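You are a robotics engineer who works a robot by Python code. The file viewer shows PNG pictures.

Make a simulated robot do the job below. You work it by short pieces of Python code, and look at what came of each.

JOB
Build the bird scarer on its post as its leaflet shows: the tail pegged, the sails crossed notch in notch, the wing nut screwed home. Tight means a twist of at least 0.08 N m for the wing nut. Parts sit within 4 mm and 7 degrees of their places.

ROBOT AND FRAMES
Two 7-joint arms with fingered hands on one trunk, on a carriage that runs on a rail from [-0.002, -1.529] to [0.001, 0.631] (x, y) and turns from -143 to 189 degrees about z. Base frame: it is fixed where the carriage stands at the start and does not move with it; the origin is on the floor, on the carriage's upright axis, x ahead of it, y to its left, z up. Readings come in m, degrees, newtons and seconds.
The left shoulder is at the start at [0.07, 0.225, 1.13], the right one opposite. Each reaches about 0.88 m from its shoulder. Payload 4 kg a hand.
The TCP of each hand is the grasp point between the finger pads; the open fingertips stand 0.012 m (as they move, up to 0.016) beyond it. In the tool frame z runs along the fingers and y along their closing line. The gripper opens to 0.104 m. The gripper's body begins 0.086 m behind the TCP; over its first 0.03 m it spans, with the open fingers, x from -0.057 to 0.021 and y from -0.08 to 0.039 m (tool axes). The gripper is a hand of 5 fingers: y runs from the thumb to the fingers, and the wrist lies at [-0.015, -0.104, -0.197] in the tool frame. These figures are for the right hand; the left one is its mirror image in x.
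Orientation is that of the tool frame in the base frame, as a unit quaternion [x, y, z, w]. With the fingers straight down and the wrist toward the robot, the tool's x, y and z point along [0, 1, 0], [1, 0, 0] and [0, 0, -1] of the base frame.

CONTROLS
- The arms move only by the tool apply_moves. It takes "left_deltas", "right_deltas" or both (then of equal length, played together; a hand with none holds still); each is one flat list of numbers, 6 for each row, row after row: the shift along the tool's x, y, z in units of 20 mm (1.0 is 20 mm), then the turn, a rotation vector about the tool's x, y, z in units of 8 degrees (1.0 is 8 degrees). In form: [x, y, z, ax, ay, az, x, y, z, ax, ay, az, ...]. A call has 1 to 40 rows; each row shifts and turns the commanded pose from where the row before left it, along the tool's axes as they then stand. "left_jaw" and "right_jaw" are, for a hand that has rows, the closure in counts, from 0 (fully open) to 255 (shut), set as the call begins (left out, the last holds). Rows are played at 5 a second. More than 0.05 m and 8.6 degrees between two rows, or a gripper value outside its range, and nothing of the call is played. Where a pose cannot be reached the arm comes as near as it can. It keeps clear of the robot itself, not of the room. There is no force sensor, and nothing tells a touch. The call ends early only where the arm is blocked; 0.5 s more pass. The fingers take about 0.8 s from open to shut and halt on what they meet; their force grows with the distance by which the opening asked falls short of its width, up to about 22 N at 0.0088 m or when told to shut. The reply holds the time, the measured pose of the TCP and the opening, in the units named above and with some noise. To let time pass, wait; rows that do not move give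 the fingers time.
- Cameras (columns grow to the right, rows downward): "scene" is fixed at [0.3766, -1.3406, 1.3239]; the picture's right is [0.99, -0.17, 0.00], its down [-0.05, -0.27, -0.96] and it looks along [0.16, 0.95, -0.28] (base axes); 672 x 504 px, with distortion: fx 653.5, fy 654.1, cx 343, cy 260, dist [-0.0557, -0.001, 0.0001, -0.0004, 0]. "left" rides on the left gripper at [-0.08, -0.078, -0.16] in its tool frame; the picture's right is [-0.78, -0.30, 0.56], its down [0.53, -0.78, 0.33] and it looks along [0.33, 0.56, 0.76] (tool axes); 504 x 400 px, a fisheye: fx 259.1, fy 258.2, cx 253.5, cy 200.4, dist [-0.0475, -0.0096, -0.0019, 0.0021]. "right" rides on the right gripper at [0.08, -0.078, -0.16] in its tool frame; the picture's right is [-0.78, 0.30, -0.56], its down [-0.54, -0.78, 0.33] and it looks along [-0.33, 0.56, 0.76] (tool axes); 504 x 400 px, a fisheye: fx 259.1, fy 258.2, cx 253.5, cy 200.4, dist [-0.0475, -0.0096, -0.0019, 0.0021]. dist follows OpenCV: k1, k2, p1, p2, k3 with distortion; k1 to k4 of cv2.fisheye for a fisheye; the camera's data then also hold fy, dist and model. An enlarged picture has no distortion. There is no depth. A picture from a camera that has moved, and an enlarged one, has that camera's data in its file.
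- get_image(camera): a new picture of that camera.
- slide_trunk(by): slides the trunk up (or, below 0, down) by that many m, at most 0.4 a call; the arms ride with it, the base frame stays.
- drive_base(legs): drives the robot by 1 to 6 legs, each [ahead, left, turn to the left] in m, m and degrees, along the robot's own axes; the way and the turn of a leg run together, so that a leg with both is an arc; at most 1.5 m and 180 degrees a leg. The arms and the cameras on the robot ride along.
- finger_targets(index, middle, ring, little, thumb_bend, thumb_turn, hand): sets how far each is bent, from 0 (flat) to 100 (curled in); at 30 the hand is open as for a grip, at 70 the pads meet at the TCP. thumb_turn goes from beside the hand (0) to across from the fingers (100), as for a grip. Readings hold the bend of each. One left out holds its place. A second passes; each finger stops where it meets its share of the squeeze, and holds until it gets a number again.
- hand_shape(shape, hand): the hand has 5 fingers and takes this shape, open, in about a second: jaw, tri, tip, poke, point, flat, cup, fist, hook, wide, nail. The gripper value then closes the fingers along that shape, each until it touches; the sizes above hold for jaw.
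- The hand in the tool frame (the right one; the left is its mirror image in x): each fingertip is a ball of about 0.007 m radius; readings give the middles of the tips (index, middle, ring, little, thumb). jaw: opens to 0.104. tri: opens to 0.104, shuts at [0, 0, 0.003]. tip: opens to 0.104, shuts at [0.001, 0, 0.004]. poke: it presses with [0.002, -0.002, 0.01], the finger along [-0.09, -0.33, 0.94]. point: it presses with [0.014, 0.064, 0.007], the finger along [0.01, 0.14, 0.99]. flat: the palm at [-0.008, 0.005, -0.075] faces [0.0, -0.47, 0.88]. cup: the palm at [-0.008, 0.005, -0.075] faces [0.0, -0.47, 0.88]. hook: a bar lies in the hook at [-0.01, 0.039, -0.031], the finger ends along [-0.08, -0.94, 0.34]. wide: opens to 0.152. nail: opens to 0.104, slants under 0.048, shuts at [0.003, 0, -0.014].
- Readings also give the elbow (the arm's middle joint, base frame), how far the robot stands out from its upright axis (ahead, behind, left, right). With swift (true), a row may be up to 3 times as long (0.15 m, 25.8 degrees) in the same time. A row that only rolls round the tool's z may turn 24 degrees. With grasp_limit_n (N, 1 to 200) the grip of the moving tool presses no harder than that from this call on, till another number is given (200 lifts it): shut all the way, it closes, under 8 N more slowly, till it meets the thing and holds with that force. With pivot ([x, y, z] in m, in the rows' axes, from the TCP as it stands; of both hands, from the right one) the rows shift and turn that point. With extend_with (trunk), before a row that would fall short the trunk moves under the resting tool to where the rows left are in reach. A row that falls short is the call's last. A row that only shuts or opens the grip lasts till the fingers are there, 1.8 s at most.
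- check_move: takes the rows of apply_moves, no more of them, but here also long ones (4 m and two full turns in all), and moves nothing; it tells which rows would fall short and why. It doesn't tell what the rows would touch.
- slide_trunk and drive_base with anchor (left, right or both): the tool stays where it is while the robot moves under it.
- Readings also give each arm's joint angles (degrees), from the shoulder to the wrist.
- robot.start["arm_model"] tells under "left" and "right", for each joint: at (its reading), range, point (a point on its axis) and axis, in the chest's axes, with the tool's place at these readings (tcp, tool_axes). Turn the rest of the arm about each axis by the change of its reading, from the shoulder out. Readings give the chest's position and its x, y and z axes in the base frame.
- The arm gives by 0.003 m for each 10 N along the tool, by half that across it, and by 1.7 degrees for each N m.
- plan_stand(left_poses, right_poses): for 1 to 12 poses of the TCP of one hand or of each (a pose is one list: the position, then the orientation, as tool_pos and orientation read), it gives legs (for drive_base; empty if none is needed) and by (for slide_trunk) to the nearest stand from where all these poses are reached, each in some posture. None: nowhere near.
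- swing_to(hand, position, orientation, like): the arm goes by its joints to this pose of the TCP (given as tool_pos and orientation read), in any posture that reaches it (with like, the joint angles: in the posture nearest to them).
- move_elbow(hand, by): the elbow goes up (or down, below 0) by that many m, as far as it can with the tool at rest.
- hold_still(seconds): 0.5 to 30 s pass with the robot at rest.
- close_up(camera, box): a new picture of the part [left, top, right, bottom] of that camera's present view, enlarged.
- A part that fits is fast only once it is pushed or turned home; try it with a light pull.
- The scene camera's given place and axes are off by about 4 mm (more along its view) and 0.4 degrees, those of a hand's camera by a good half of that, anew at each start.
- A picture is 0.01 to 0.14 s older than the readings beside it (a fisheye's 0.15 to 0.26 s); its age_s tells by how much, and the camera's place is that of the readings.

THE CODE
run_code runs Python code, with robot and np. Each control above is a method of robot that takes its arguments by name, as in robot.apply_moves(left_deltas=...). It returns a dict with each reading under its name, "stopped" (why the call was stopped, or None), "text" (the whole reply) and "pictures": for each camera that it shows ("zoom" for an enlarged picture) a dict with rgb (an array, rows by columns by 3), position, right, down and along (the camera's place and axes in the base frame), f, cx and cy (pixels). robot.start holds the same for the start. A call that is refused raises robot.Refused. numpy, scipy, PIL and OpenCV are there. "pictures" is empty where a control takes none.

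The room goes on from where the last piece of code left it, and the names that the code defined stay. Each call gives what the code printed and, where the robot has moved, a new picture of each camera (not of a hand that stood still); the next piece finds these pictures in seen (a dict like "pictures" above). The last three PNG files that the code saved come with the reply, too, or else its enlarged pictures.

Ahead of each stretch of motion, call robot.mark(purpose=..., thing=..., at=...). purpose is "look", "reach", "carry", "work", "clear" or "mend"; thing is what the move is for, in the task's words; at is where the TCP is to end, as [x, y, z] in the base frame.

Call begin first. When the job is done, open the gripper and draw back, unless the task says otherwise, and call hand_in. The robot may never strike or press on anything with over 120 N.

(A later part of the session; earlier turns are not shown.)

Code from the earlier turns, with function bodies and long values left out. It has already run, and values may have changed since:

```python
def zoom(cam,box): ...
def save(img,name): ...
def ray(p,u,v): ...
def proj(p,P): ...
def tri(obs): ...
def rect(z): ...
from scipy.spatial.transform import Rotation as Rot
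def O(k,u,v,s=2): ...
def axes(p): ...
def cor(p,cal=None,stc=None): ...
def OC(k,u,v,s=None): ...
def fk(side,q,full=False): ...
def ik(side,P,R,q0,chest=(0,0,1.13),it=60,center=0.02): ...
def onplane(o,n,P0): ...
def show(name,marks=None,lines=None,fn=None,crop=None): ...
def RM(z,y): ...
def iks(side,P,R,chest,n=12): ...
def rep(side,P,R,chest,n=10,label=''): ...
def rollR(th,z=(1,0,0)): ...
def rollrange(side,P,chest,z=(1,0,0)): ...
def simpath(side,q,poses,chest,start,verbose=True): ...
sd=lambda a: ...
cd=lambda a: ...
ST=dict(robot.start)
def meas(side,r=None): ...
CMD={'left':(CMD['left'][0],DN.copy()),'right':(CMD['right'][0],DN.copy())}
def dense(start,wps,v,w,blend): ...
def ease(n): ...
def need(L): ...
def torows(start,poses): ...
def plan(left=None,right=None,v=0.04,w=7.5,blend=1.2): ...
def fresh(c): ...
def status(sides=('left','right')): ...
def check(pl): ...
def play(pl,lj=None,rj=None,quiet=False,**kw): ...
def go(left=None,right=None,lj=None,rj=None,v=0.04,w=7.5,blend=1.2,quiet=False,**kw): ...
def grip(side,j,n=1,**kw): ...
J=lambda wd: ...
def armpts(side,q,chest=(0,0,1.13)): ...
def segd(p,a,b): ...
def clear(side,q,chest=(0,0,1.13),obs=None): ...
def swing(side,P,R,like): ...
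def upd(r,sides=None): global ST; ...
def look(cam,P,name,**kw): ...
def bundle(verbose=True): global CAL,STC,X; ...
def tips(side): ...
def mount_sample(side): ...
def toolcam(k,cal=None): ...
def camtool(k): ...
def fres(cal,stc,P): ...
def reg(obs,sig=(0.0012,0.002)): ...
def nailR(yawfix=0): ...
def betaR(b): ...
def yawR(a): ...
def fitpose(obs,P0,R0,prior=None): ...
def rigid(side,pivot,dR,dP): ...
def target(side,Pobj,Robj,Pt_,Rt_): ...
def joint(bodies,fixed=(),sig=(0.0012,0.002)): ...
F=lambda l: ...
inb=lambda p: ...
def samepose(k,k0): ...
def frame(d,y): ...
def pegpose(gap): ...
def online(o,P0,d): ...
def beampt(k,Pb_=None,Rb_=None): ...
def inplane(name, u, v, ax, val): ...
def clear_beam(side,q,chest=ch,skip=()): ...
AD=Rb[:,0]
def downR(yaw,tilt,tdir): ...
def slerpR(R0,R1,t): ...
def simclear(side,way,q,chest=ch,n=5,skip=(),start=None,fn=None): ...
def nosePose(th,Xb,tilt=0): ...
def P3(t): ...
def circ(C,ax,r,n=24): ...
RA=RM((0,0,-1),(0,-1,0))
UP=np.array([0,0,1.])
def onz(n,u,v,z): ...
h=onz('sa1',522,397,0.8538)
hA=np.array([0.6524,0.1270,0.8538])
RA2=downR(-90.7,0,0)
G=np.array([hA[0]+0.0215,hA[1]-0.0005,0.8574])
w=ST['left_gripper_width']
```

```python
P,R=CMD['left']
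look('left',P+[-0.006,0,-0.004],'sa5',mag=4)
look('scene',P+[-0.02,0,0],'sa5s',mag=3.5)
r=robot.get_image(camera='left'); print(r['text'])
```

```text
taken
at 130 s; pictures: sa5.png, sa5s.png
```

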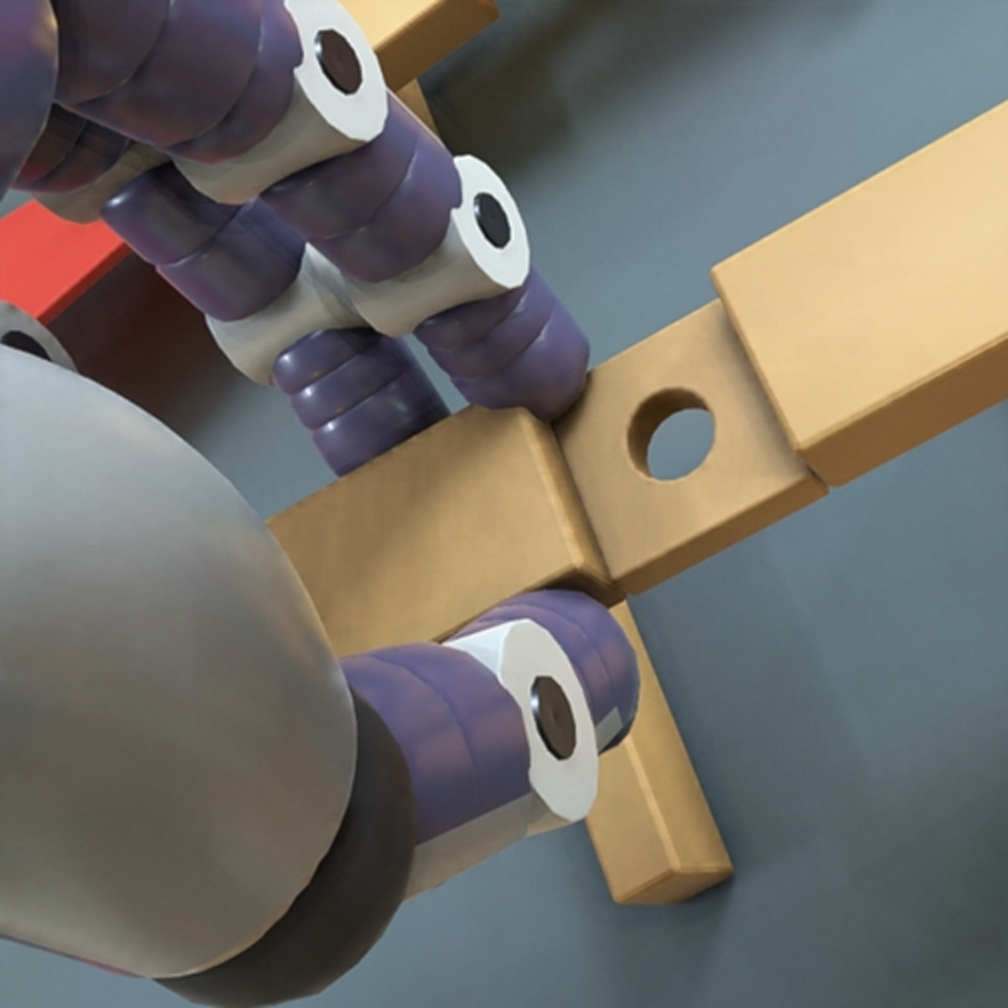

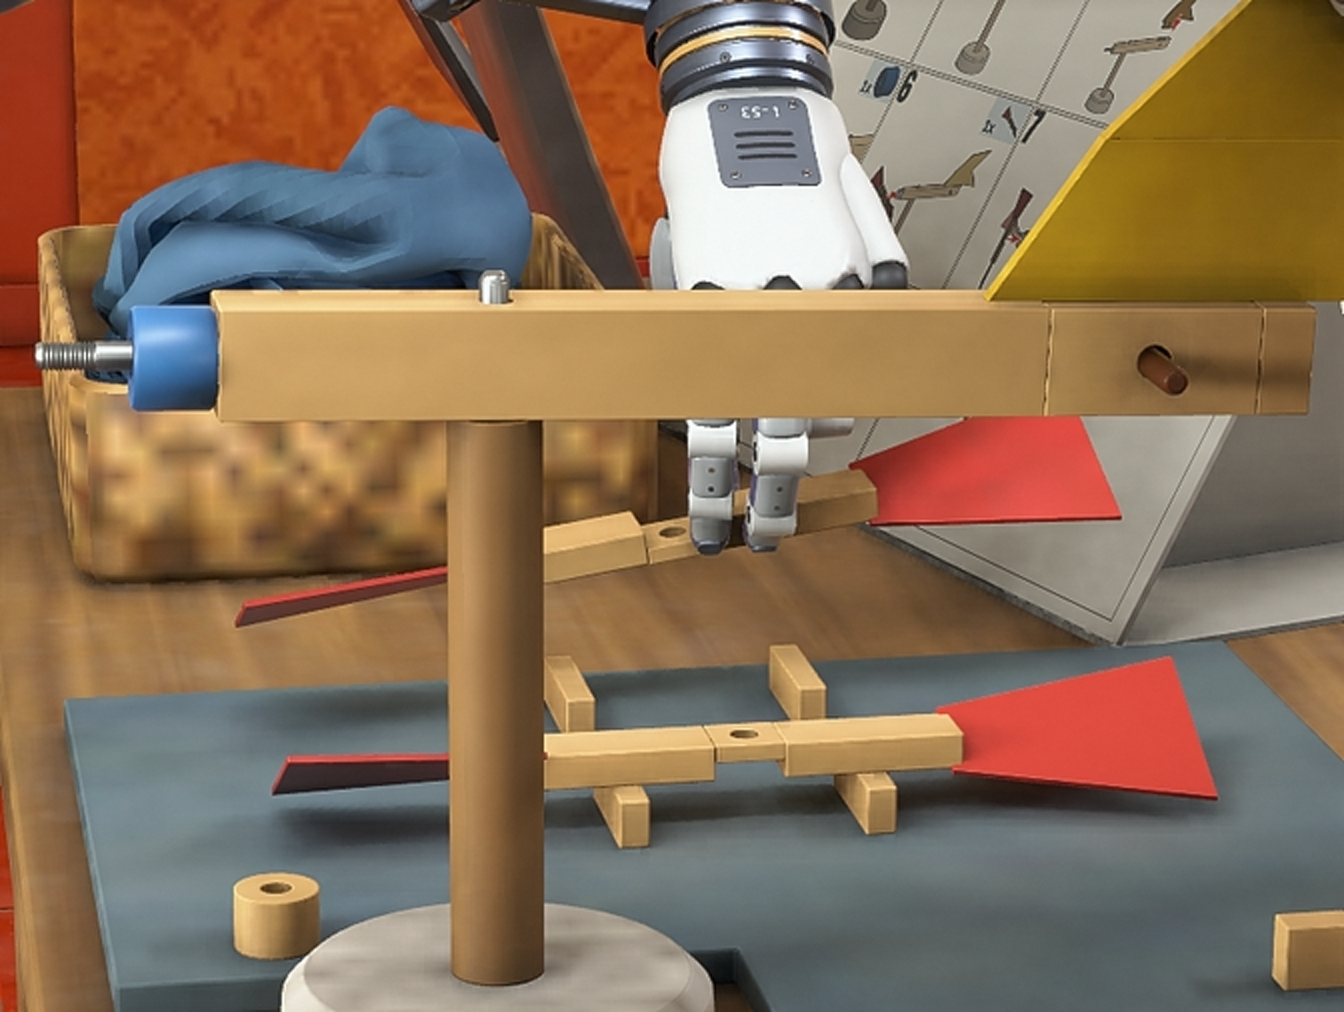

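```python
r=robot.hold_still(seconds=1.0); upd(r)
print(r['t'],ST['left_fingertips'],ST['left_gripper_width'])
P,R=CMD['left']
look('left',P+[-0.006,0,-0.004],'sa6',mag=4)
look('scene',P+[-0.02,0,0],'sa6s',mag=3.5)
```

```text
130.8 [[-0.0072, 0.0104, 0.0041], [0.0089, 0.0132, 0.0043], [0.0253, -0.004, -0.0654], [0.0375, -0.0055, -0.0699], [-0.0007, -0.0183, 0.003]] 0.0156
at 131 s; pictures: scene, sa6.png, sa6s.png
```

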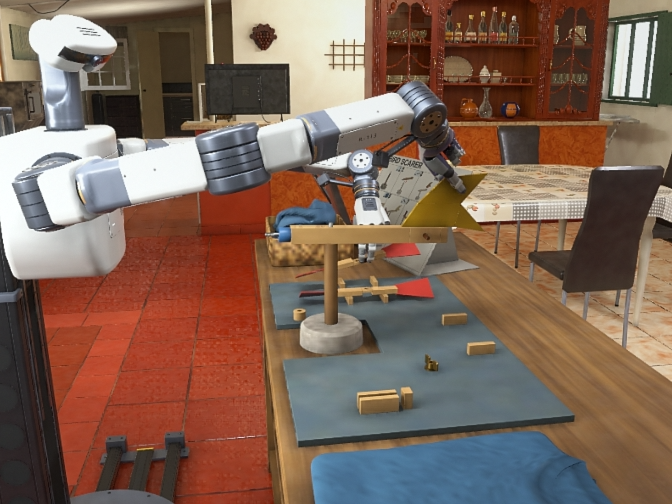

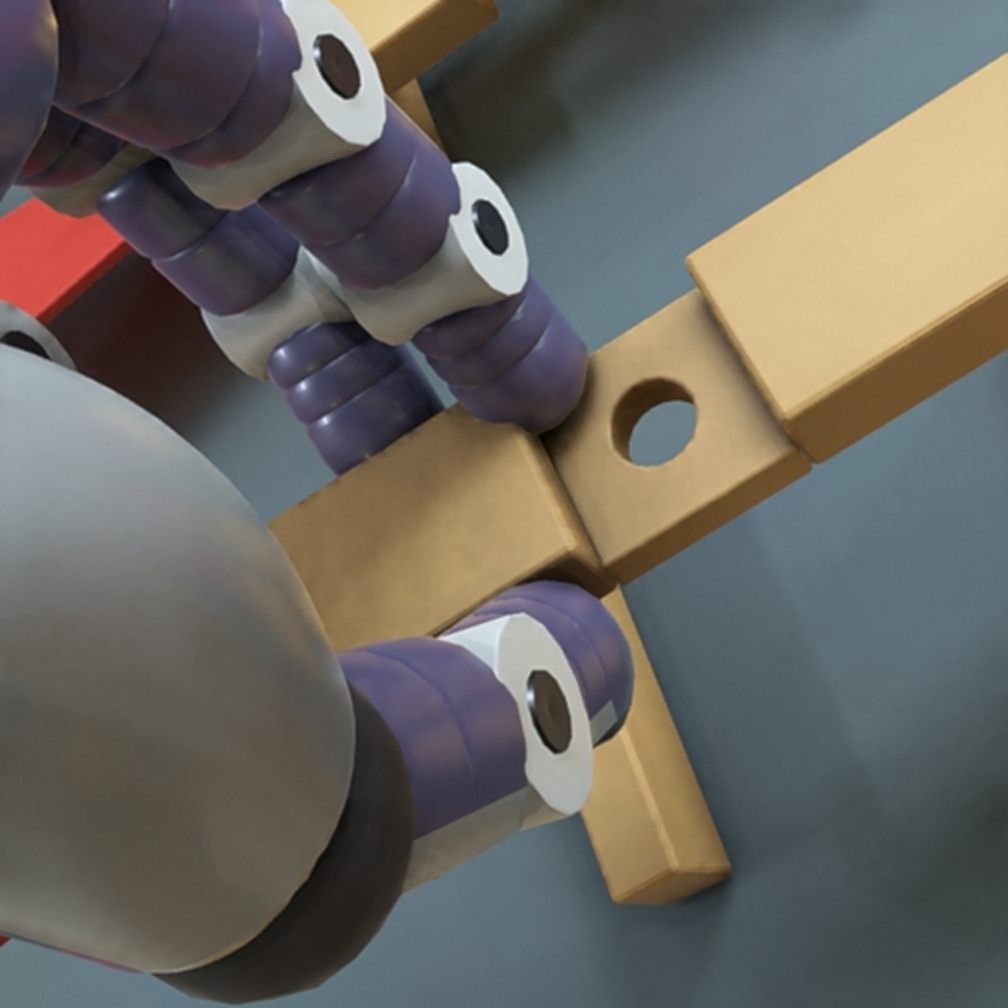

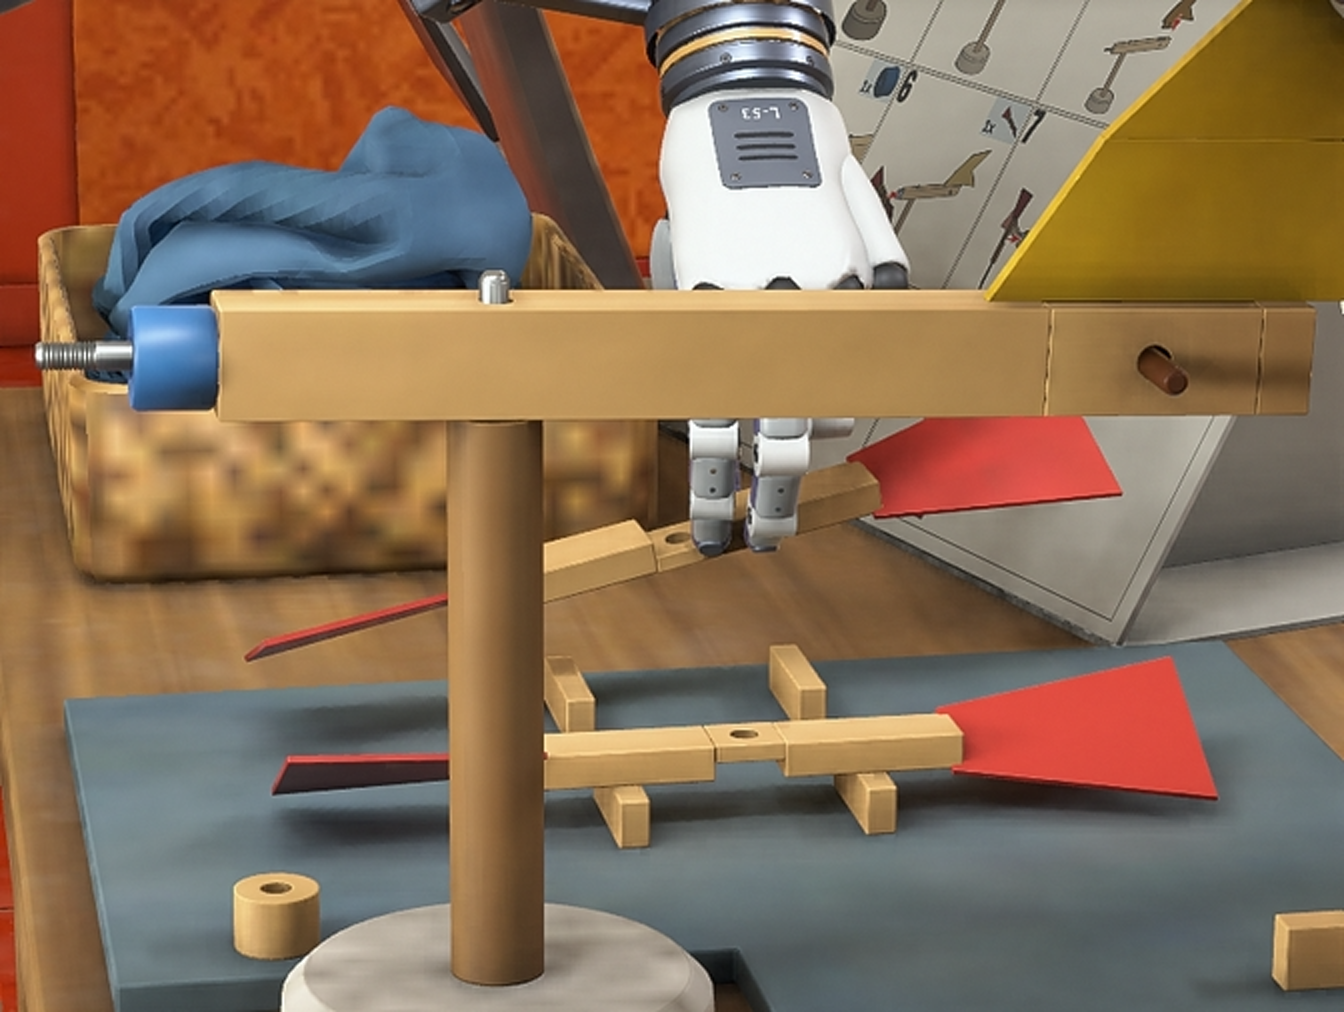

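```python
robot.mark(purpose='mend',thing='first sail',at=[float(v) for v in G])
go(left=[(G+np.array([0,0,0.012]),RA2),(G+np.array([0,0,0.0012]),RA2)],v=0.016)
look('scene',hA+[0.0,0,0],'sa7s',mag=3.5)
grip('left',J(0.04))
look('left',hA+[0.015,0,0],'sa8',mag=3,marks=[hA])
look('scene',hA+[0.0,0,0],'sa8s',mag=3.5)
```

```text
left P [0.6719 0.1268 0.8614] dP mm [-2.   0.3  2.8] dR [-0.1  0.1  0.2] w 0.0144 q [  87.   23. -100.   46.  132.  -69.  -77.] elb [0.3928, 0.3382, 1.1093]
t 132.3 chest [-0.0002, -0.0008, 1.1286] stopped None
left P [0.672  0.1261 0.8585] dP mm [-1.9 -0.4 -0.1] dR [ 0.2 -0.   0. ] w 0.0413 q [  87.   23. -100.   46.  132.  -68.  -77.] elb [0.389, 0.3378, 1.108]
t 134.2 chest [0.0004, 0.0, 1.1278] stopped None
at 134 s; pictures: scene, left, sa7s.png, sa8.png, sa8s.png
```

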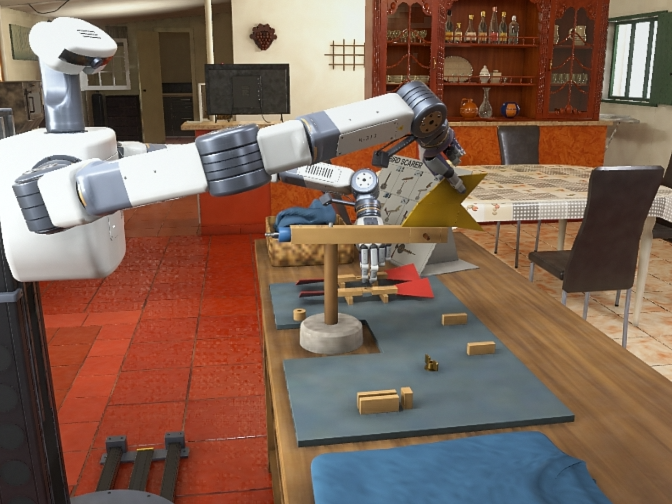

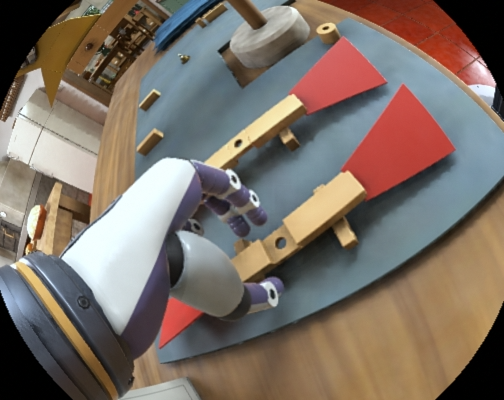

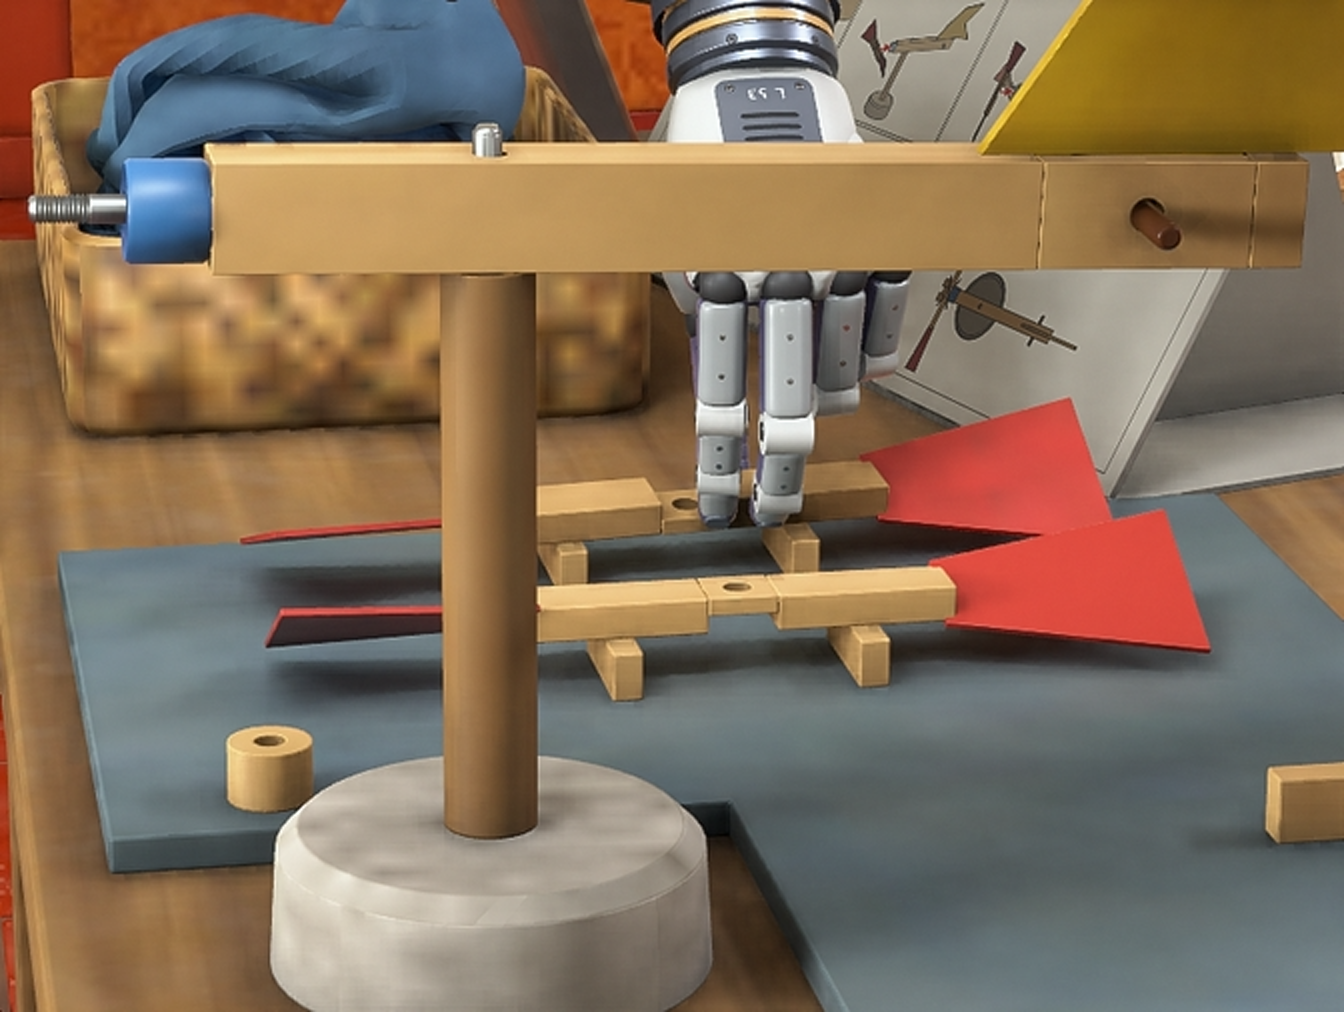

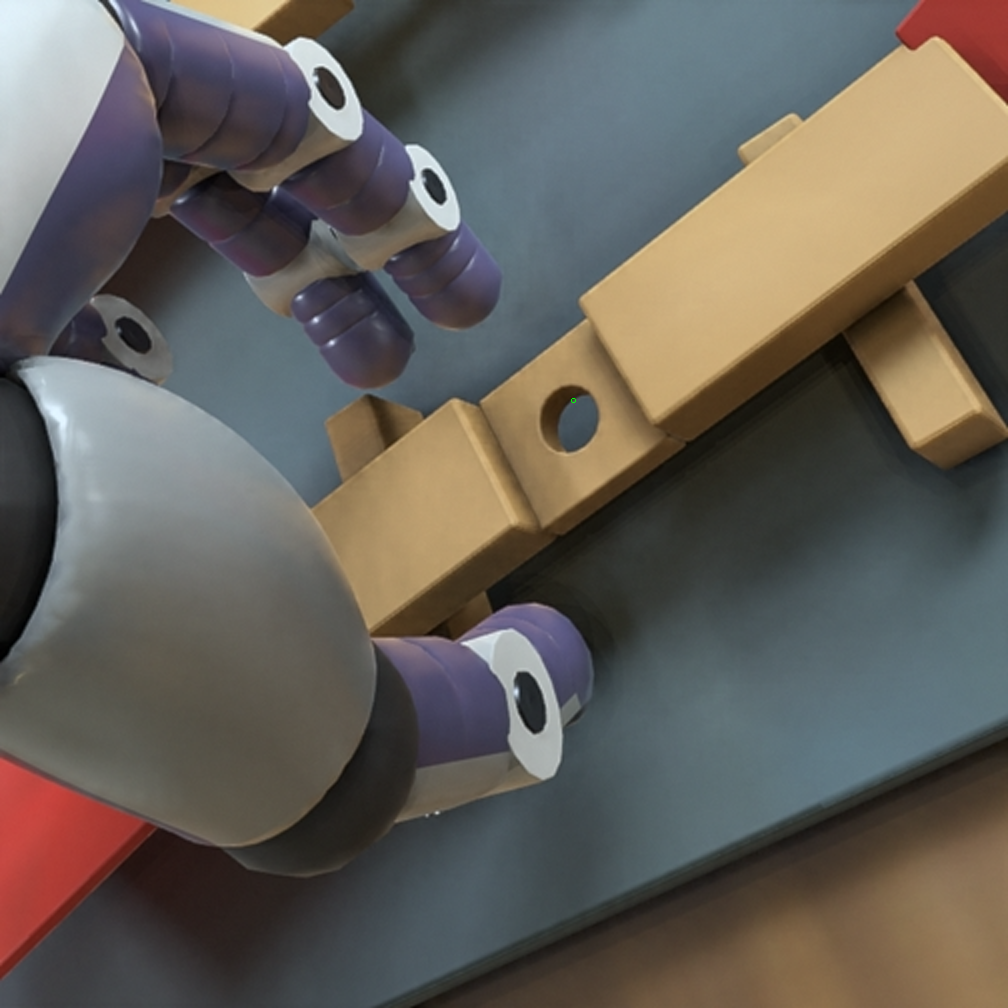

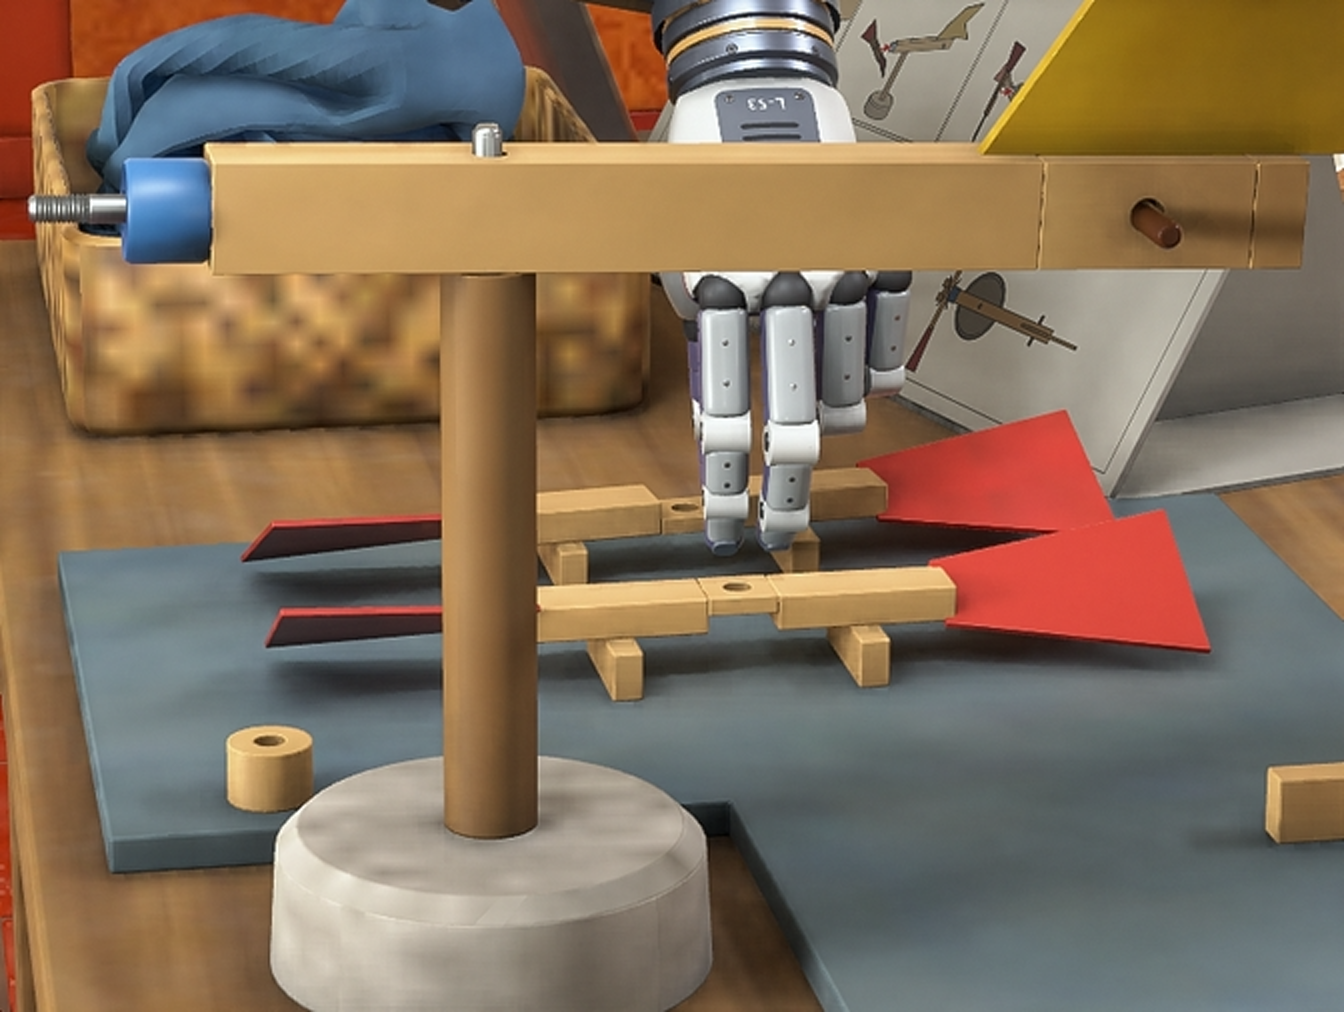

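```python
h=onz('sa8',569,419,0.8538); print('hole',h)
pts={}
for nm,uv,z in [('n- far',(581,302),.8598),('n- near',(654,422),.8598),('n+ far',(455,400),.8598),('n+ near',(515,523),.8598),('end far',(937,38),.8598),
   ('blk+ a',(326,421),.8478),('blk+ b',(366,396),.8478),('blk- b',(794,114),.8478),('blk- c',(917,448),.8478),('blk- d',(994,411),.8478)]:
    pts[nm]=onz('sa8',*uv,z); print(nm,np.round((pts[nm]-h)*1000,1),np.round(pts[nm],4))
d=pts['n+ far']-pts['end far']; print(np.degrees(np.arctan2(d[1],d[0])))
d=pts['n+ near']-pts['n- near']; print(np.degrees(np.arctan2(d[1],d[0])))
for nm,uv,z in [('t3',(272,523),0.8693),('t4',(244,560),0.8390),('t2',(1065,410),0.8693)]:
    print(nm,onz('sa8s',*uv,z))
print(meas('left'),CMD['left'])
```

```text
hole [0.6542 0.129  0.8538]
n- far [-10.8 -11.3   6. ] [0.6434 0.1177 0.8598]
n- near [-13.    9.2   6. ] [0.6411 0.1382 0.8598]
n+ far [12.7 -9.   6. ] [0.6669 0.12   0.8598]
n+ near [10.7 11.5  6. ] [0.6649 0.1405 0.8598]
end far [-68.5 -15.6   6. ] [0.5857 0.1134 0.8598]
blk+ a [ 42.  -24.7  -6. ] [0.6962 0.1043 0.8478]
blk+ b [ 33.3 -24.6  -6. ] [0.6875 0.1045 0.8478]
blk- b [-47.6 -24.8  -6. ] [0.6066 0.1043 0.8478]
blk- c [-38.7  24.7  -6. ] [0.6154 0.1537 0.8478]
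blk- d [-48.9  25.2  -6. ] [0.6053 0.1542 0.8478]
4.68778316025353
5.540725166767458
t3 [0.5085 0.0826 0.8693]
t4 [0.5037 0.1373 0.839 ]
t2 [0.8    0.1687 0.8693]
(array([0.672 , 0.1261, 0.8585]), array([[ 0.9999, -0.012 ,  0.    ],
       [-0.012 , -0.9999,  0.004 ],
       [-0.    , -0.004 , -1.    ]])) (array([0.6739, 0.1265, 0.8586]), array([[ 0.9999, -0.0122,  0.    ],
       [-0.0122, -0.9999,  0.    ],
       [-0.    ,  0.    , -1.    ]]))
at 134 s; pictures: none, as the robot has not moved
```

```python
def Rz(a): return Rot.from_euler('z',a,degrees=True).as_matrix()
def Rl(ax,a): return Rot.from_euler(ax,a,degrees=True).as_matrix()
def sailgrip(h,yaw,off,z,pre=9,roll=2.5):
    R=Rz(yaw)@Rl('y',-pre)@RA@Rl('x',-roll)
    c=np.array([h[0],h[1],z])+Rz(yaw)@np.array([off,0,0])
    return c-R@np.array([0,-0.0015,0.004]),R
GA,RGA=sailgrip((0.6561,0.1294),4.8,0.025,0.8551)
print(GA,np.round(RGA,3))
RN0=rollR(0,AD)
def carryA(G,RG):
    R1=Rz(-45)@RN0; R2=Rz(-20)@RN0
    return [(G+np.array([0,0,0.025]),RG),(np.array([0.62,0.11,0.98]),slerpR(RG,R1,0.5)),(np.array([0.54,0.05,1.05]),R1),(np.array([0.42,-0.06,1.048]),R2),(beampt((-0.158,0.025,0)),RN0)]
W=carryA(GA,RGA)
def sailends(side,q,chest,skip):
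    P,R=fk(side,q)[:2]; P=P+np.array(chest)
    a=armpts(side,q,chest)[2]
    return np.round(P+R@[-0.175,0,0.01],3),np.round(P+R@[0.125,0,0],3),'elb',np.round(a[7][0],2),'wr',np.round(a[17][0],2)
simclear('left',W,ST['left_joint angles'],n=3,start=(GA,RGA),fn=sailends)
robot.mark(purpose='mend',thing='first sail',at=[float(v) for v in GA])
go(left=[(GA,RGA)],v=0.005,w=4)
print(tips('left'))
look('left',hA+[0.02,0,0],'sa9',mag=4)
look('scene',hA+[0.01,0,0],'sa9s',mag=6,marks=tips('left'))
```

```text
[0.6805 0.1301 0.8591] [[ 0.984  0.077  0.159]
 [ 0.083 -0.996 -0.03 ]
 [ 0.156  0.043 -0.987]]
[0.68  0.13  0.867] [ 81  31 -86  61 116 -59 -69] 0.0001 (array([0.51 , 0.115, 0.83 ]), array([0.804, 0.141, 0.887]), 'elb', array([0.37, 0.38, 1.09]), 'wr', array([0.66, 0.24, 1.06]))
[0.68  0.13  0.876] [ 78  31 -78  61 109 -63 -67] 0.0 (array([0.51 , 0.115, 0.839]), array([0.804, 0.14 , 0.895]), 'elb', array([0.37, 0.38, 1.07]), 'wr', array([0.66, 0.24, 1.07]))
[0.68  0.13  0.884] [ 76  30 -73  61 105 -66 -65] 0.0 (array([0.51 , 0.115, 0.847]), array([0.804, 0.14 , 0.904]), 'elb', array([0.37, 0.38, 1.06]), 'wr', array([0.66, 0.24, 1.08]))
[0.66  0.123 0.916] [ 68  39 -62  76 107 -57 -62] 0.0 (array([0.495, 0.086, 0.87 ]), array([0.78 , 0.149, 0.942]), 'elb', array([0.33, 0.42, 1.03]), 'wr', array([0.61, 0.27, 1.07]))
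[0.64  0.117 0.948] [ 56  43 -50  87 109 -47 -61] 0.0 (array([0.483, 0.056, 0.9  ]), array([0.755, 0.157, 0.977]), 'elb', array([0.29, 0.45, 1.  ]), 'wr', array([0.57, 0.29, 1.06]))
[0.62 0.11 0.98] [ 43  44 -37  97 111 -37 -62] 0.0 (array([0.473, 0.026, 0.935]), array([0.729, 0.166, 1.007]), 'elb', array([0.25, 0.45, 0.96]), 'wr', array([0.52, 0.3 , 1.04]))
[0.593 0.09  1.003] [ 29  38 -25 106 110 -28 -65] 0.0 (array([ 0.457, -0.014,  0.968]), array([0.695, 0.16 , 1.025]), 'elb', array([0.22, 0.43, 0.9 ]), 'wr', array([0.48, 0.28, 1.01]))
[0.567 0.07  1.027] [ 16  24 -15 113 109 -25 -72] 0.0 (array([ 0.441, -0.051,  1.007]), array([0.661, 0.151, 1.039]), 'elb', array([0.18, 0.36, 0.84]), 'wr', array([0.44, 0.25, 0.98]))
[0.54 0.05 1.05] [  7   5  -8 117 111 -27 -85] 0.0 (array([ 0.425, -0.083,  1.05 ]), array([0.627, 0.14 , 1.05 ]), 'elb', array([0.13, 0.25, 0.8 ]), 'wr', array([0.41, 0.2 , 0.95]))
[0.5   0.013 1.049] [ -1   2 -18 125 101 -14 -89] 0.0 (array([ 0.406, -0.134,  1.049]), array([0.573, 0.115, 1.049]), 'elb', array([0.08, 0.23, 0.79]), 'wr', array([0.35, 0.14, 0.95]))
[ 0.46  -0.023  1.049] [ -10   -6  -27  130   99   -7 -106] 0.0001 (array([ 0.388, -0.183,  1.048]), array([0.518, 0.088, 1.049]), 'elb', array([0.03, 0.18, 0.8 ]), 'wr', array([0.29, 0.08, 0.95]))
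[ 0.42  -0.06   1.048] [ -29  -21  -34  129  114  -16 -146] 0.0104 (array([ 0.364, -0.231,  1.034]), array([0.458, 0.054, 1.043]), 'elb', array([-0.07,  0.09,  0.85]), 'wr', array([0.23, 0.02, 0.94]))
[ 0.409 -0.089  1.046] [ -40  -21  -39  125  123  -25 -169] 0.0675 (array([ 0.317, -0.272,  0.969]), array([0.409, 0.01 , 1.014]), 'elb', array([-0.12,  0.09,  0.88]), 'wr', array([ 0.18, -0.01,  0.91]))
[ 0.397 -0.118  1.043] [ -56  -21  -44  121  124  -37 -170] 0.1379 (array([ 0.212, -0.313,  0.968]), array([ 0.344, -0.044,  0.974]), 'elb', array([-0.18,  0.09,  0.94]), 'wr', array([ 0.11, -0.04,  0.89]))
[ 0.386 -0.147  1.041] [ -64  -21  -49  117  127  -44 -170] 0.1731 (array([ 0.14 , -0.339,  1.011]), array([ 0.297, -0.087,  0.963]), 'elb', array([-0.2 ,  0.09,  0.98]), 'wr', array([ 0.06, -0.07,  0.9 ]))
left P [0.6795 0.1307 0.8605] dP mm [-1.   0.6  1.4] dR [-0.1  0.  -0. ] w 0.0414 q [  87.   31. -100.   61.  128.  -53.  -73.] elb [0.3718, 0.3818, 1.1103]
t 135.7 chest [0.0004, 0.0001, 1.1278] stopped None
[array([0.6735, 0.1029, 0.8563]), array([0.6909, 0.1042, 0.8593]), array([0.6951, 0.1418, 0.9191]), array([0.7042, 0.1452, 0.927 ]), array([0.6777, 0.1594, 0.8559])]
at 136 s; pictures: scene, left, sa9.png, sa9s.png
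```

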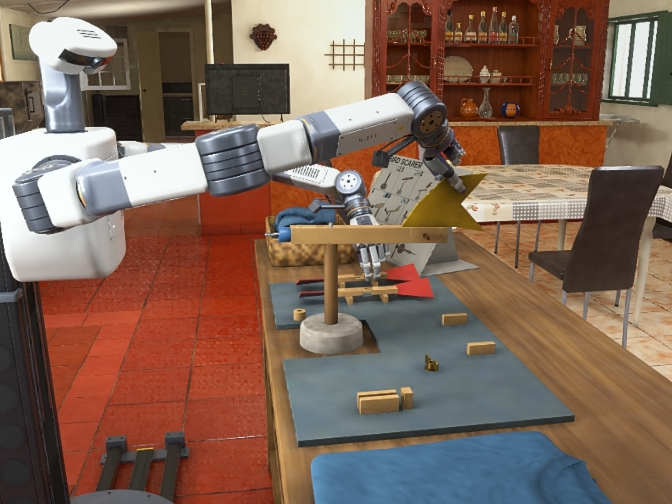

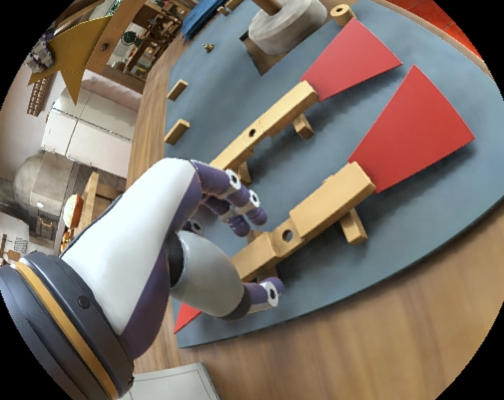

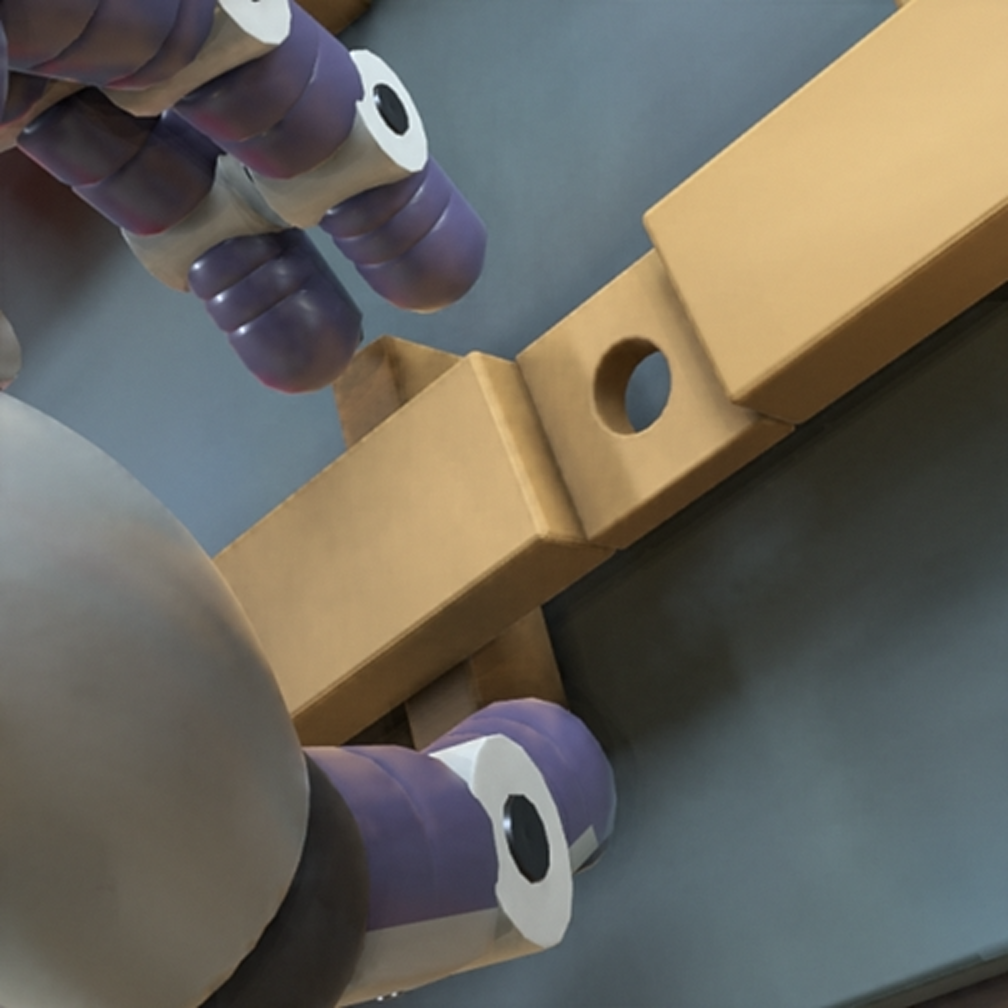

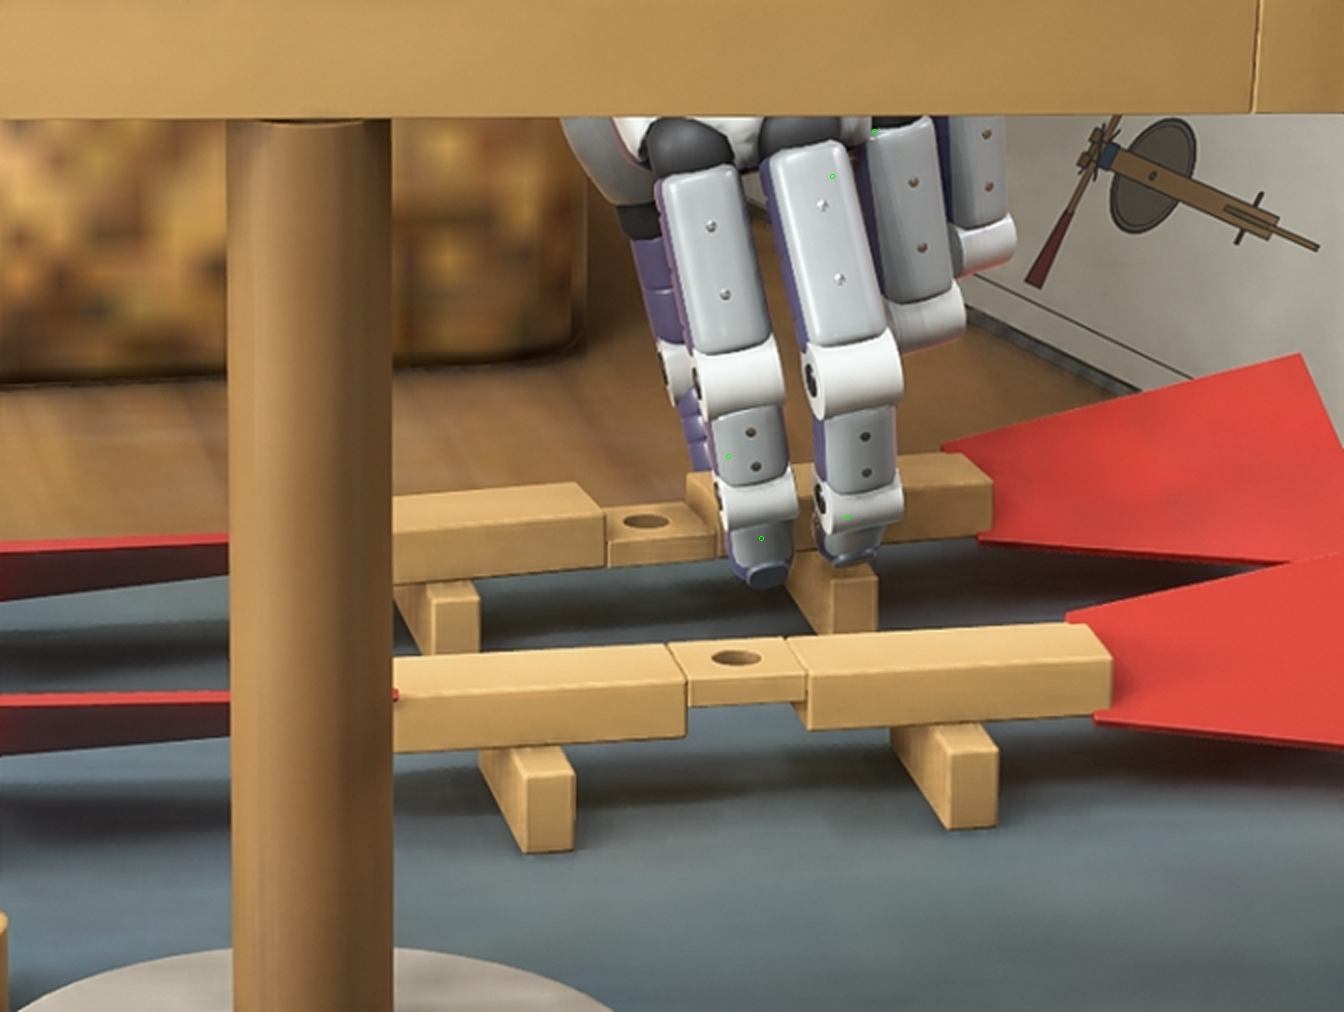

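```python
def sailclear(P,R,off=0.025):
    o=9
    for s in np.linspace(-0.15,0.15,13):
        p=P+R@np.array([s-off,0,0.006+(0.12*max(0,-s))]); rad=0.012 if abs(s)<0.07 else 0.012+0.25*(abs(s)-0.07)
        d=min(segd(p,beampt((-0.10,0,0)),beampt((0.225,0,0)))-0.018,segd(p,beampt((-0.122,0,0)),beampt((0,0,0)))-0.004, segd(p,np.array([0.5444,-0.1695,0.86]),np.array([0.5444,-0.1695,1.03]))-0.013)
        o=min(o,d-rad)
    return round(o,3)
def sailends(side,q,chest,skip):
    P,R=fk(side,q)[:2]; P=P+np.array(chest)
    a=armpts(side,q,chest)[2]
    return 'cl',float(sailclear(P,R)),'zlow',float(np.round(min((P+R@[-0.175,0,0.01])[2],(P+R@[0.125,0,0])[2]),3)),'gz',float(np.round(-R[2,2],2)),'elb',np.round(a[7][0],2),'wr',np.round(a[17][0],2)
def carryA(G,RG):
    RE=Rz(-12)@RN0
    return [(G+np.array([-0.005,0,0.03]),RG),(np.array([0.57,0.06,1.0]),slerpR(RG,RE,0.42)),(np.array([0.42,-0.03,1.07]),slerpR(RG,RE,0.85)),(np.array([0.385,-0.09,1.055]),RE),(beampt((-0.158,0.025,0)),RN0)]
W=carryA(GA,RGA)
simclear('left',W,ST['left_joint angles'],n=3,start=(GA,RGA),fn=sailends)
pl=plan(left=W,v=0.047,w=8.3); print(check(pl)); print(type(pl), {k:(len(v) if hasattr(v,'__len__') else v) for k,v in pl.items()} if isinstance(pl,dict) else [len(x) for x in pl])
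```

```text
[0.679 0.13  0.869] [ 81  31 -86  61 116 -59 -69] 0.0001 ('cl', 0.245, 'zlow', 0.832, 'gz', 0.99, 'elb', array([0.37, 0.38, 1.09]), 'wr', array([0.65, 0.24, 1.06]))
[0.677 0.13  0.879] [ 78  31 -78  62 109 -63 -66] 0.0 ('cl', 0.243, 'zlow', 0.842, 'gz', 0.99, 'elb', array([0.37, 0.38, 1.07]), 'wr', array([0.65, 0.24, 1.07]))
[0.675 0.13  0.889] [ 77  31 -73  63 105 -66 -64] 0.0 ('cl', 0.243, 'zlow', 0.852, 'gz', 0.99, 'elb', array([0.36, 0.38, 1.07]), 'wr', array([0.65, 0.24, 1.08]))
[0.64  0.107 0.926] [ 71  42 -67  87  98 -51 -48] 0.0 ('cl', 0.193, 'zlow', 0.872, 'gz', 0.94, 'elb', array([0.32, 0.44, 1.05]), 'wr', array([0.58, 0.24, 1.09]))
[0.605 0.083 0.963] [ 67  49 -66 105  83 -35 -28] 0.0 ('cl', 0.146, 'zlow', 0.899, 'gz', 0.85, 'elb', array([0.29, 0.47, 1.04]), 'wr', array([0.5 , 0.24, 1.09]))
[0.57 0.06 1.  ] [ 58  52 -60 120  47 -29   7] 0.0 ('cl', 0.107, 'zlow', 0.934, 'gz', 0.73, 'elb', array([0.27, 0.48, 1.02]), 'wr', array([0.43, 0.22, 1.09]))
[0.52  0.03  1.023] [ 40  44 -49 134   9 -37  32] 0.0 ('cl', 0.058, 'zlow', 0.963, 'gz', 0.57, 'elb', array([0.24, 0.45, 0.94]), 'wr', array([0.36, 0.18, 1.06]))
[0.47  0.    1.047] [ 23  29 -47 142 -21 -45  35] 0.0001 ('cl', 0.011, 'zlow', 0.999, 'gz', 0.4, 'elb', array([0.2 , 0.38, 0.86]), 'wr', array([0.29, 0.13, 1.04]))
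[ 0.42 -0.03  1.07] [ 12  15 -57 142 -56 -46  43] 0.0032 ('cl', 0.002, 'zlow', 1.04, 'gz', 0.22, 'elb', array([0.15, 0.3 , 0.81]), 'wr', array([0.23, 0.06, 1.01]))
[ 0.408 -0.05   1.065] [  7  10 -60 138 -73 -43  51] 0.0 ('cl', 0.011, 'zlow', 1.046, 'gz', 0.16, 'elb', array([0.12, 0.27, 0.8 ]), 'wr', array([0.21, 0.03, 0.99]))
[ 0.397 -0.07   1.06 ] [  5   6 -65 132 -89 -45  62] 0.0 ('cl', 0.021, 'zlow', 1.05, 'gz', 0.1, 'elb', array([0.11, 0.24, 0.79]), 'wr', array([ 0.2 , -0.  ,  0.98]))
[ 0.385 -0.09   1.055] [   7    4  -70  126 -100  -52   71] 0.0 ('cl', 0.027, 'zlow', 1.055, 'gz', 0.04, 'elb', array([0.12, 0.23, 0.79]), 'wr', array([ 0.19, -0.04,  0.96]))
[ 0.385 -0.109  1.05 ] [  10    0  -74  120 -103  -59   69] 0.0 ('cl', 0.022, 'zlow', 1.05, 'gz', 0.04, 'elb', array([0.13, 0.21, 0.8 ]), 'wr', array([ 0.19, -0.07,  0.95]))
[ 0.386 -0.128  1.045] [  12   -4  -77  114 -104  -65   69] 0.0 ('cl', 0.016, 'zlow', 1.045, 'gz', 0.04, 'elb', array([0.15, 0.18, 0.8 ]), 'wr', array([ 0.19, -0.1 ,  0.95]))
[ 0.386 -0.147  1.041] [  14   -9  -79  108 -106  -71   68] 0.0 ('cl', 0.014, 'zlow', 1.04, 'gz', 0.04, 'elb', array([0.16, 0.15, 0.81]), 'wr', array([ 0.19, -0.13,  0.94]))
every row is in reach
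left fingertips at the last pose, as now bent (base frame): [[0.39, -0.156, 1.068], [0.389, -0.138, 1.068], [0.328, -0.123, 1.036], [0.322, -0.112, 1.034], [0.386, -0.147, 1.012]]
None
<class 'dict'> {'left': 16}
at 136 s; pictures: scene
```

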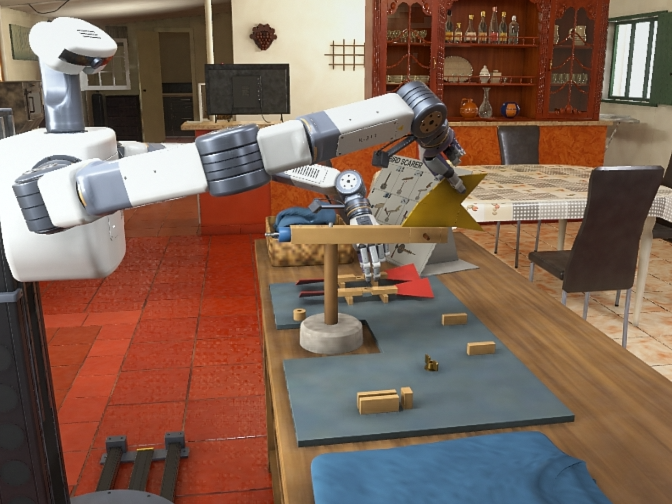

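```python
def carryA(G,RG):
    RE=Rz(-18)@RN0
    return [(G+np.array([-0.005,0,0.03]),RG),(np.array([0.58,0.06,0.99]),slerpR(RG,RE,0.42)),(np.array([0.42,-0.015,0.985]),slerpR(RG,RE,0.85)),(np.array([0.375,-0.085,1.01]),RE),(beampt((-0.162,0.025,0)),RN0)]
W=carryA(GA,RGA)
simclear('left',W,ST['left_joint angles'],n=3,start=(GA,RGA),fn=sailends)
pl=plan(left=W,v=0.047,w=8.3); print(check(pl)); print(len(pl['left']))
for p in pl['left']: print(np.round(p[0],3),round(-p[1][2,2],2),sailclear(*p))
```

```text
[0.679 0.13  0.869] [ 81  31 -86  61 116 -59 -69] 0.0001 ('cl', 0.245, 'zlow', 0.832, 'gz', 0.99, 'elb', array([0.37, 0.38, 1.09]), 'wr', array([0.65, 0.24, 1.06]))
[0.677 0.13  0.879] [ 78  31 -78  62 109 -63 -66] 0.0 ('cl', 0.243, 'zlow', 0.842, 'gz', 0.99, 'elb', array([0.37, 0.38, 1.07]), 'wr', array([0.65, 0.24, 1.07]))
[0.675 0.13  0.889] [ 77  31 -73  63 105 -66 -64] 0.0 ('cl', 0.243, 'zlow', 0.852, 'gz', 0.99, 'elb', array([0.36, 0.38, 1.07]), 'wr', array([0.65, 0.24, 1.08]))
[0.644 0.107 0.923] [ 70  41 -67  85 100 -52 -51] 0.0 ('cl', 0.194, 'zlow', 0.87, 'gz', 0.94, 'elb', array([0.33, 0.43, 1.05]), 'wr', array([0.58, 0.25, 1.09]))
[0.612 0.083 0.956] [ 65  48 -64 102  88 -36 -34] 0.0 ('cl', 0.148, 'zlow', 0.895, 'gz', 0.85, 'elb', array([0.29, 0.46, 1.04]), 'wr', array([0.52, 0.24, 1.08]))
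[0.58 0.06 0.99] [ 58  51 -61 116  58 -25  -3] 0.0 ('cl', 0.108, 'zlow', 0.927, 'gz', 0.73, 'elb', array([0.27, 0.48, 1.02]), 'wr', array([0.45, 0.22, 1.08]))
[0.527 0.035 0.988] [ 35  46 -47 129  12 -27  27] 0.0 ('cl', 0.089, 'zlow', 0.931, 'gz', 0.58, 'elb', array([0.22, 0.46, 0.93]), 'wr', array([0.37, 0.19, 1.03]))
[0.473 0.01  0.987] [  9  30 -39 136 -18 -25  32] 0.0 ('cl', 0.066, 'zlow', 0.942, 'gz', 0.4, 'elb', array([0.13, 0.39, 0.84]), 'wr', array([0.3 , 0.15, 0.98]))
[ 0.42  -0.015  0.985] [-17   7 -34 135 -48  -5  33] 0.0 ('cl', 0.061, 'zlow', 0.959, 'gz', 0.22, 'elb', array([-0.01,  0.25,  0.8 ]), 'wr', array([0.23, 0.1 , 0.93]))
[ 0.405 -0.038  0.993] [-26  -6 -34 133 -51   6  27] 0.0 ('cl', 0.055, 'zlow', 0.976, 'gz', 0.16, 'elb', array([-0.06,  0.18,  0.82]), 'wr', array([0.22, 0.06, 0.92]))
[ 0.39  -0.062  1.002] [-33 -14 -36 129 -42  16  10] 0.0 ('cl', 0.051, 'zlow', 0.992, 'gz', 0.1, 'elb', array([-0.09,  0.13,  0.85]), 'wr', array([0.2 , 0.03, 0.92]))
[ 0.375 -0.085  1.01 ] [-35 -17 -41 125 -26  23 -10] 0.0 ('cl', 0.05, 'zlow', 1.01, 'gz', 0.04, 'elb', array([-0.1 ,  0.11,  0.86]), 'wr', array([ 0.19, -0.01,  0.91]))
[ 0.377 -0.106  1.02 ] [-35 -20 -47 120 -11  25 -33] 0.0001 ('cl', 0.036, 'zlow', 1.02, 'gz', 0.04, 'elb', array([-0.1 ,  0.09,  0.86]), 'wr', array([ 0.18, -0.05,  0.92]))
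[ 0.38  -0.126  1.031] [-29 -21 -53 115  13  31 -63] 0.0001 ('cl', 0.024, 'zlow', 1.03, 'gz', 0.04, 'elb', array([-0.07,  0.09,  0.85]), 'wr', array([ 0.18, -0.09,  0.93]))
[ 0.382 -0.147  1.041] [-19 -21 -60 108  34  42 -87] 0.0001 ('cl', 0.018, 'zlow', 1.04, 'gz', 0.04, 'elb', array([-0.02,  0.09,  0.83]), 'wr', array([ 0.18, -0.13,  0.94]))
every row is in reach
left fingertips at the last pose, as now bent (base frame): [[0.386, -0.156, 1.068], [0.386, -0.138, 1.068], [0.324, -0.123, 1.036], [0.318, -0.112, 1.034], [0.383, -0.147, 1.012]]
None
17
[0.675 0.129 0.881] 0.99 0.241
[0.659 0.118 0.904] 0.97 0.217
[0.642 0.106 0.924] 0.94 0.191
[0.624 0.092 0.943] 0.89 0.165
[0.606 0.079 0.962] 0.84 0.14
[0.587 0.066 0.978] 0.77 0.119
[0.563 0.053 0.987] 0.69 0.103
[0.535 0.039 0.989] 0.6 0.094
[0.506 0.025 0.988] 0.51 0.078
[0.477 0.012 0.987] 0.42 0.067
[ 0.448 -0.003  0.986] 0.32 0.061
[ 0.421 -0.024  0.99 ] 0.22 0.055
[ 0.397 -0.053  0.999] 0.12 0.05
[ 0.383 -0.086  1.012] 0.06 0.041
[ 0.379 -0.116  1.025] 0.04 0.029
[ 0.381 -0.136  1.035] 0.04 0.022
[ 0.382 -0.147  1.041] 0.04 0.018
at 136 s; pictures: scene
```

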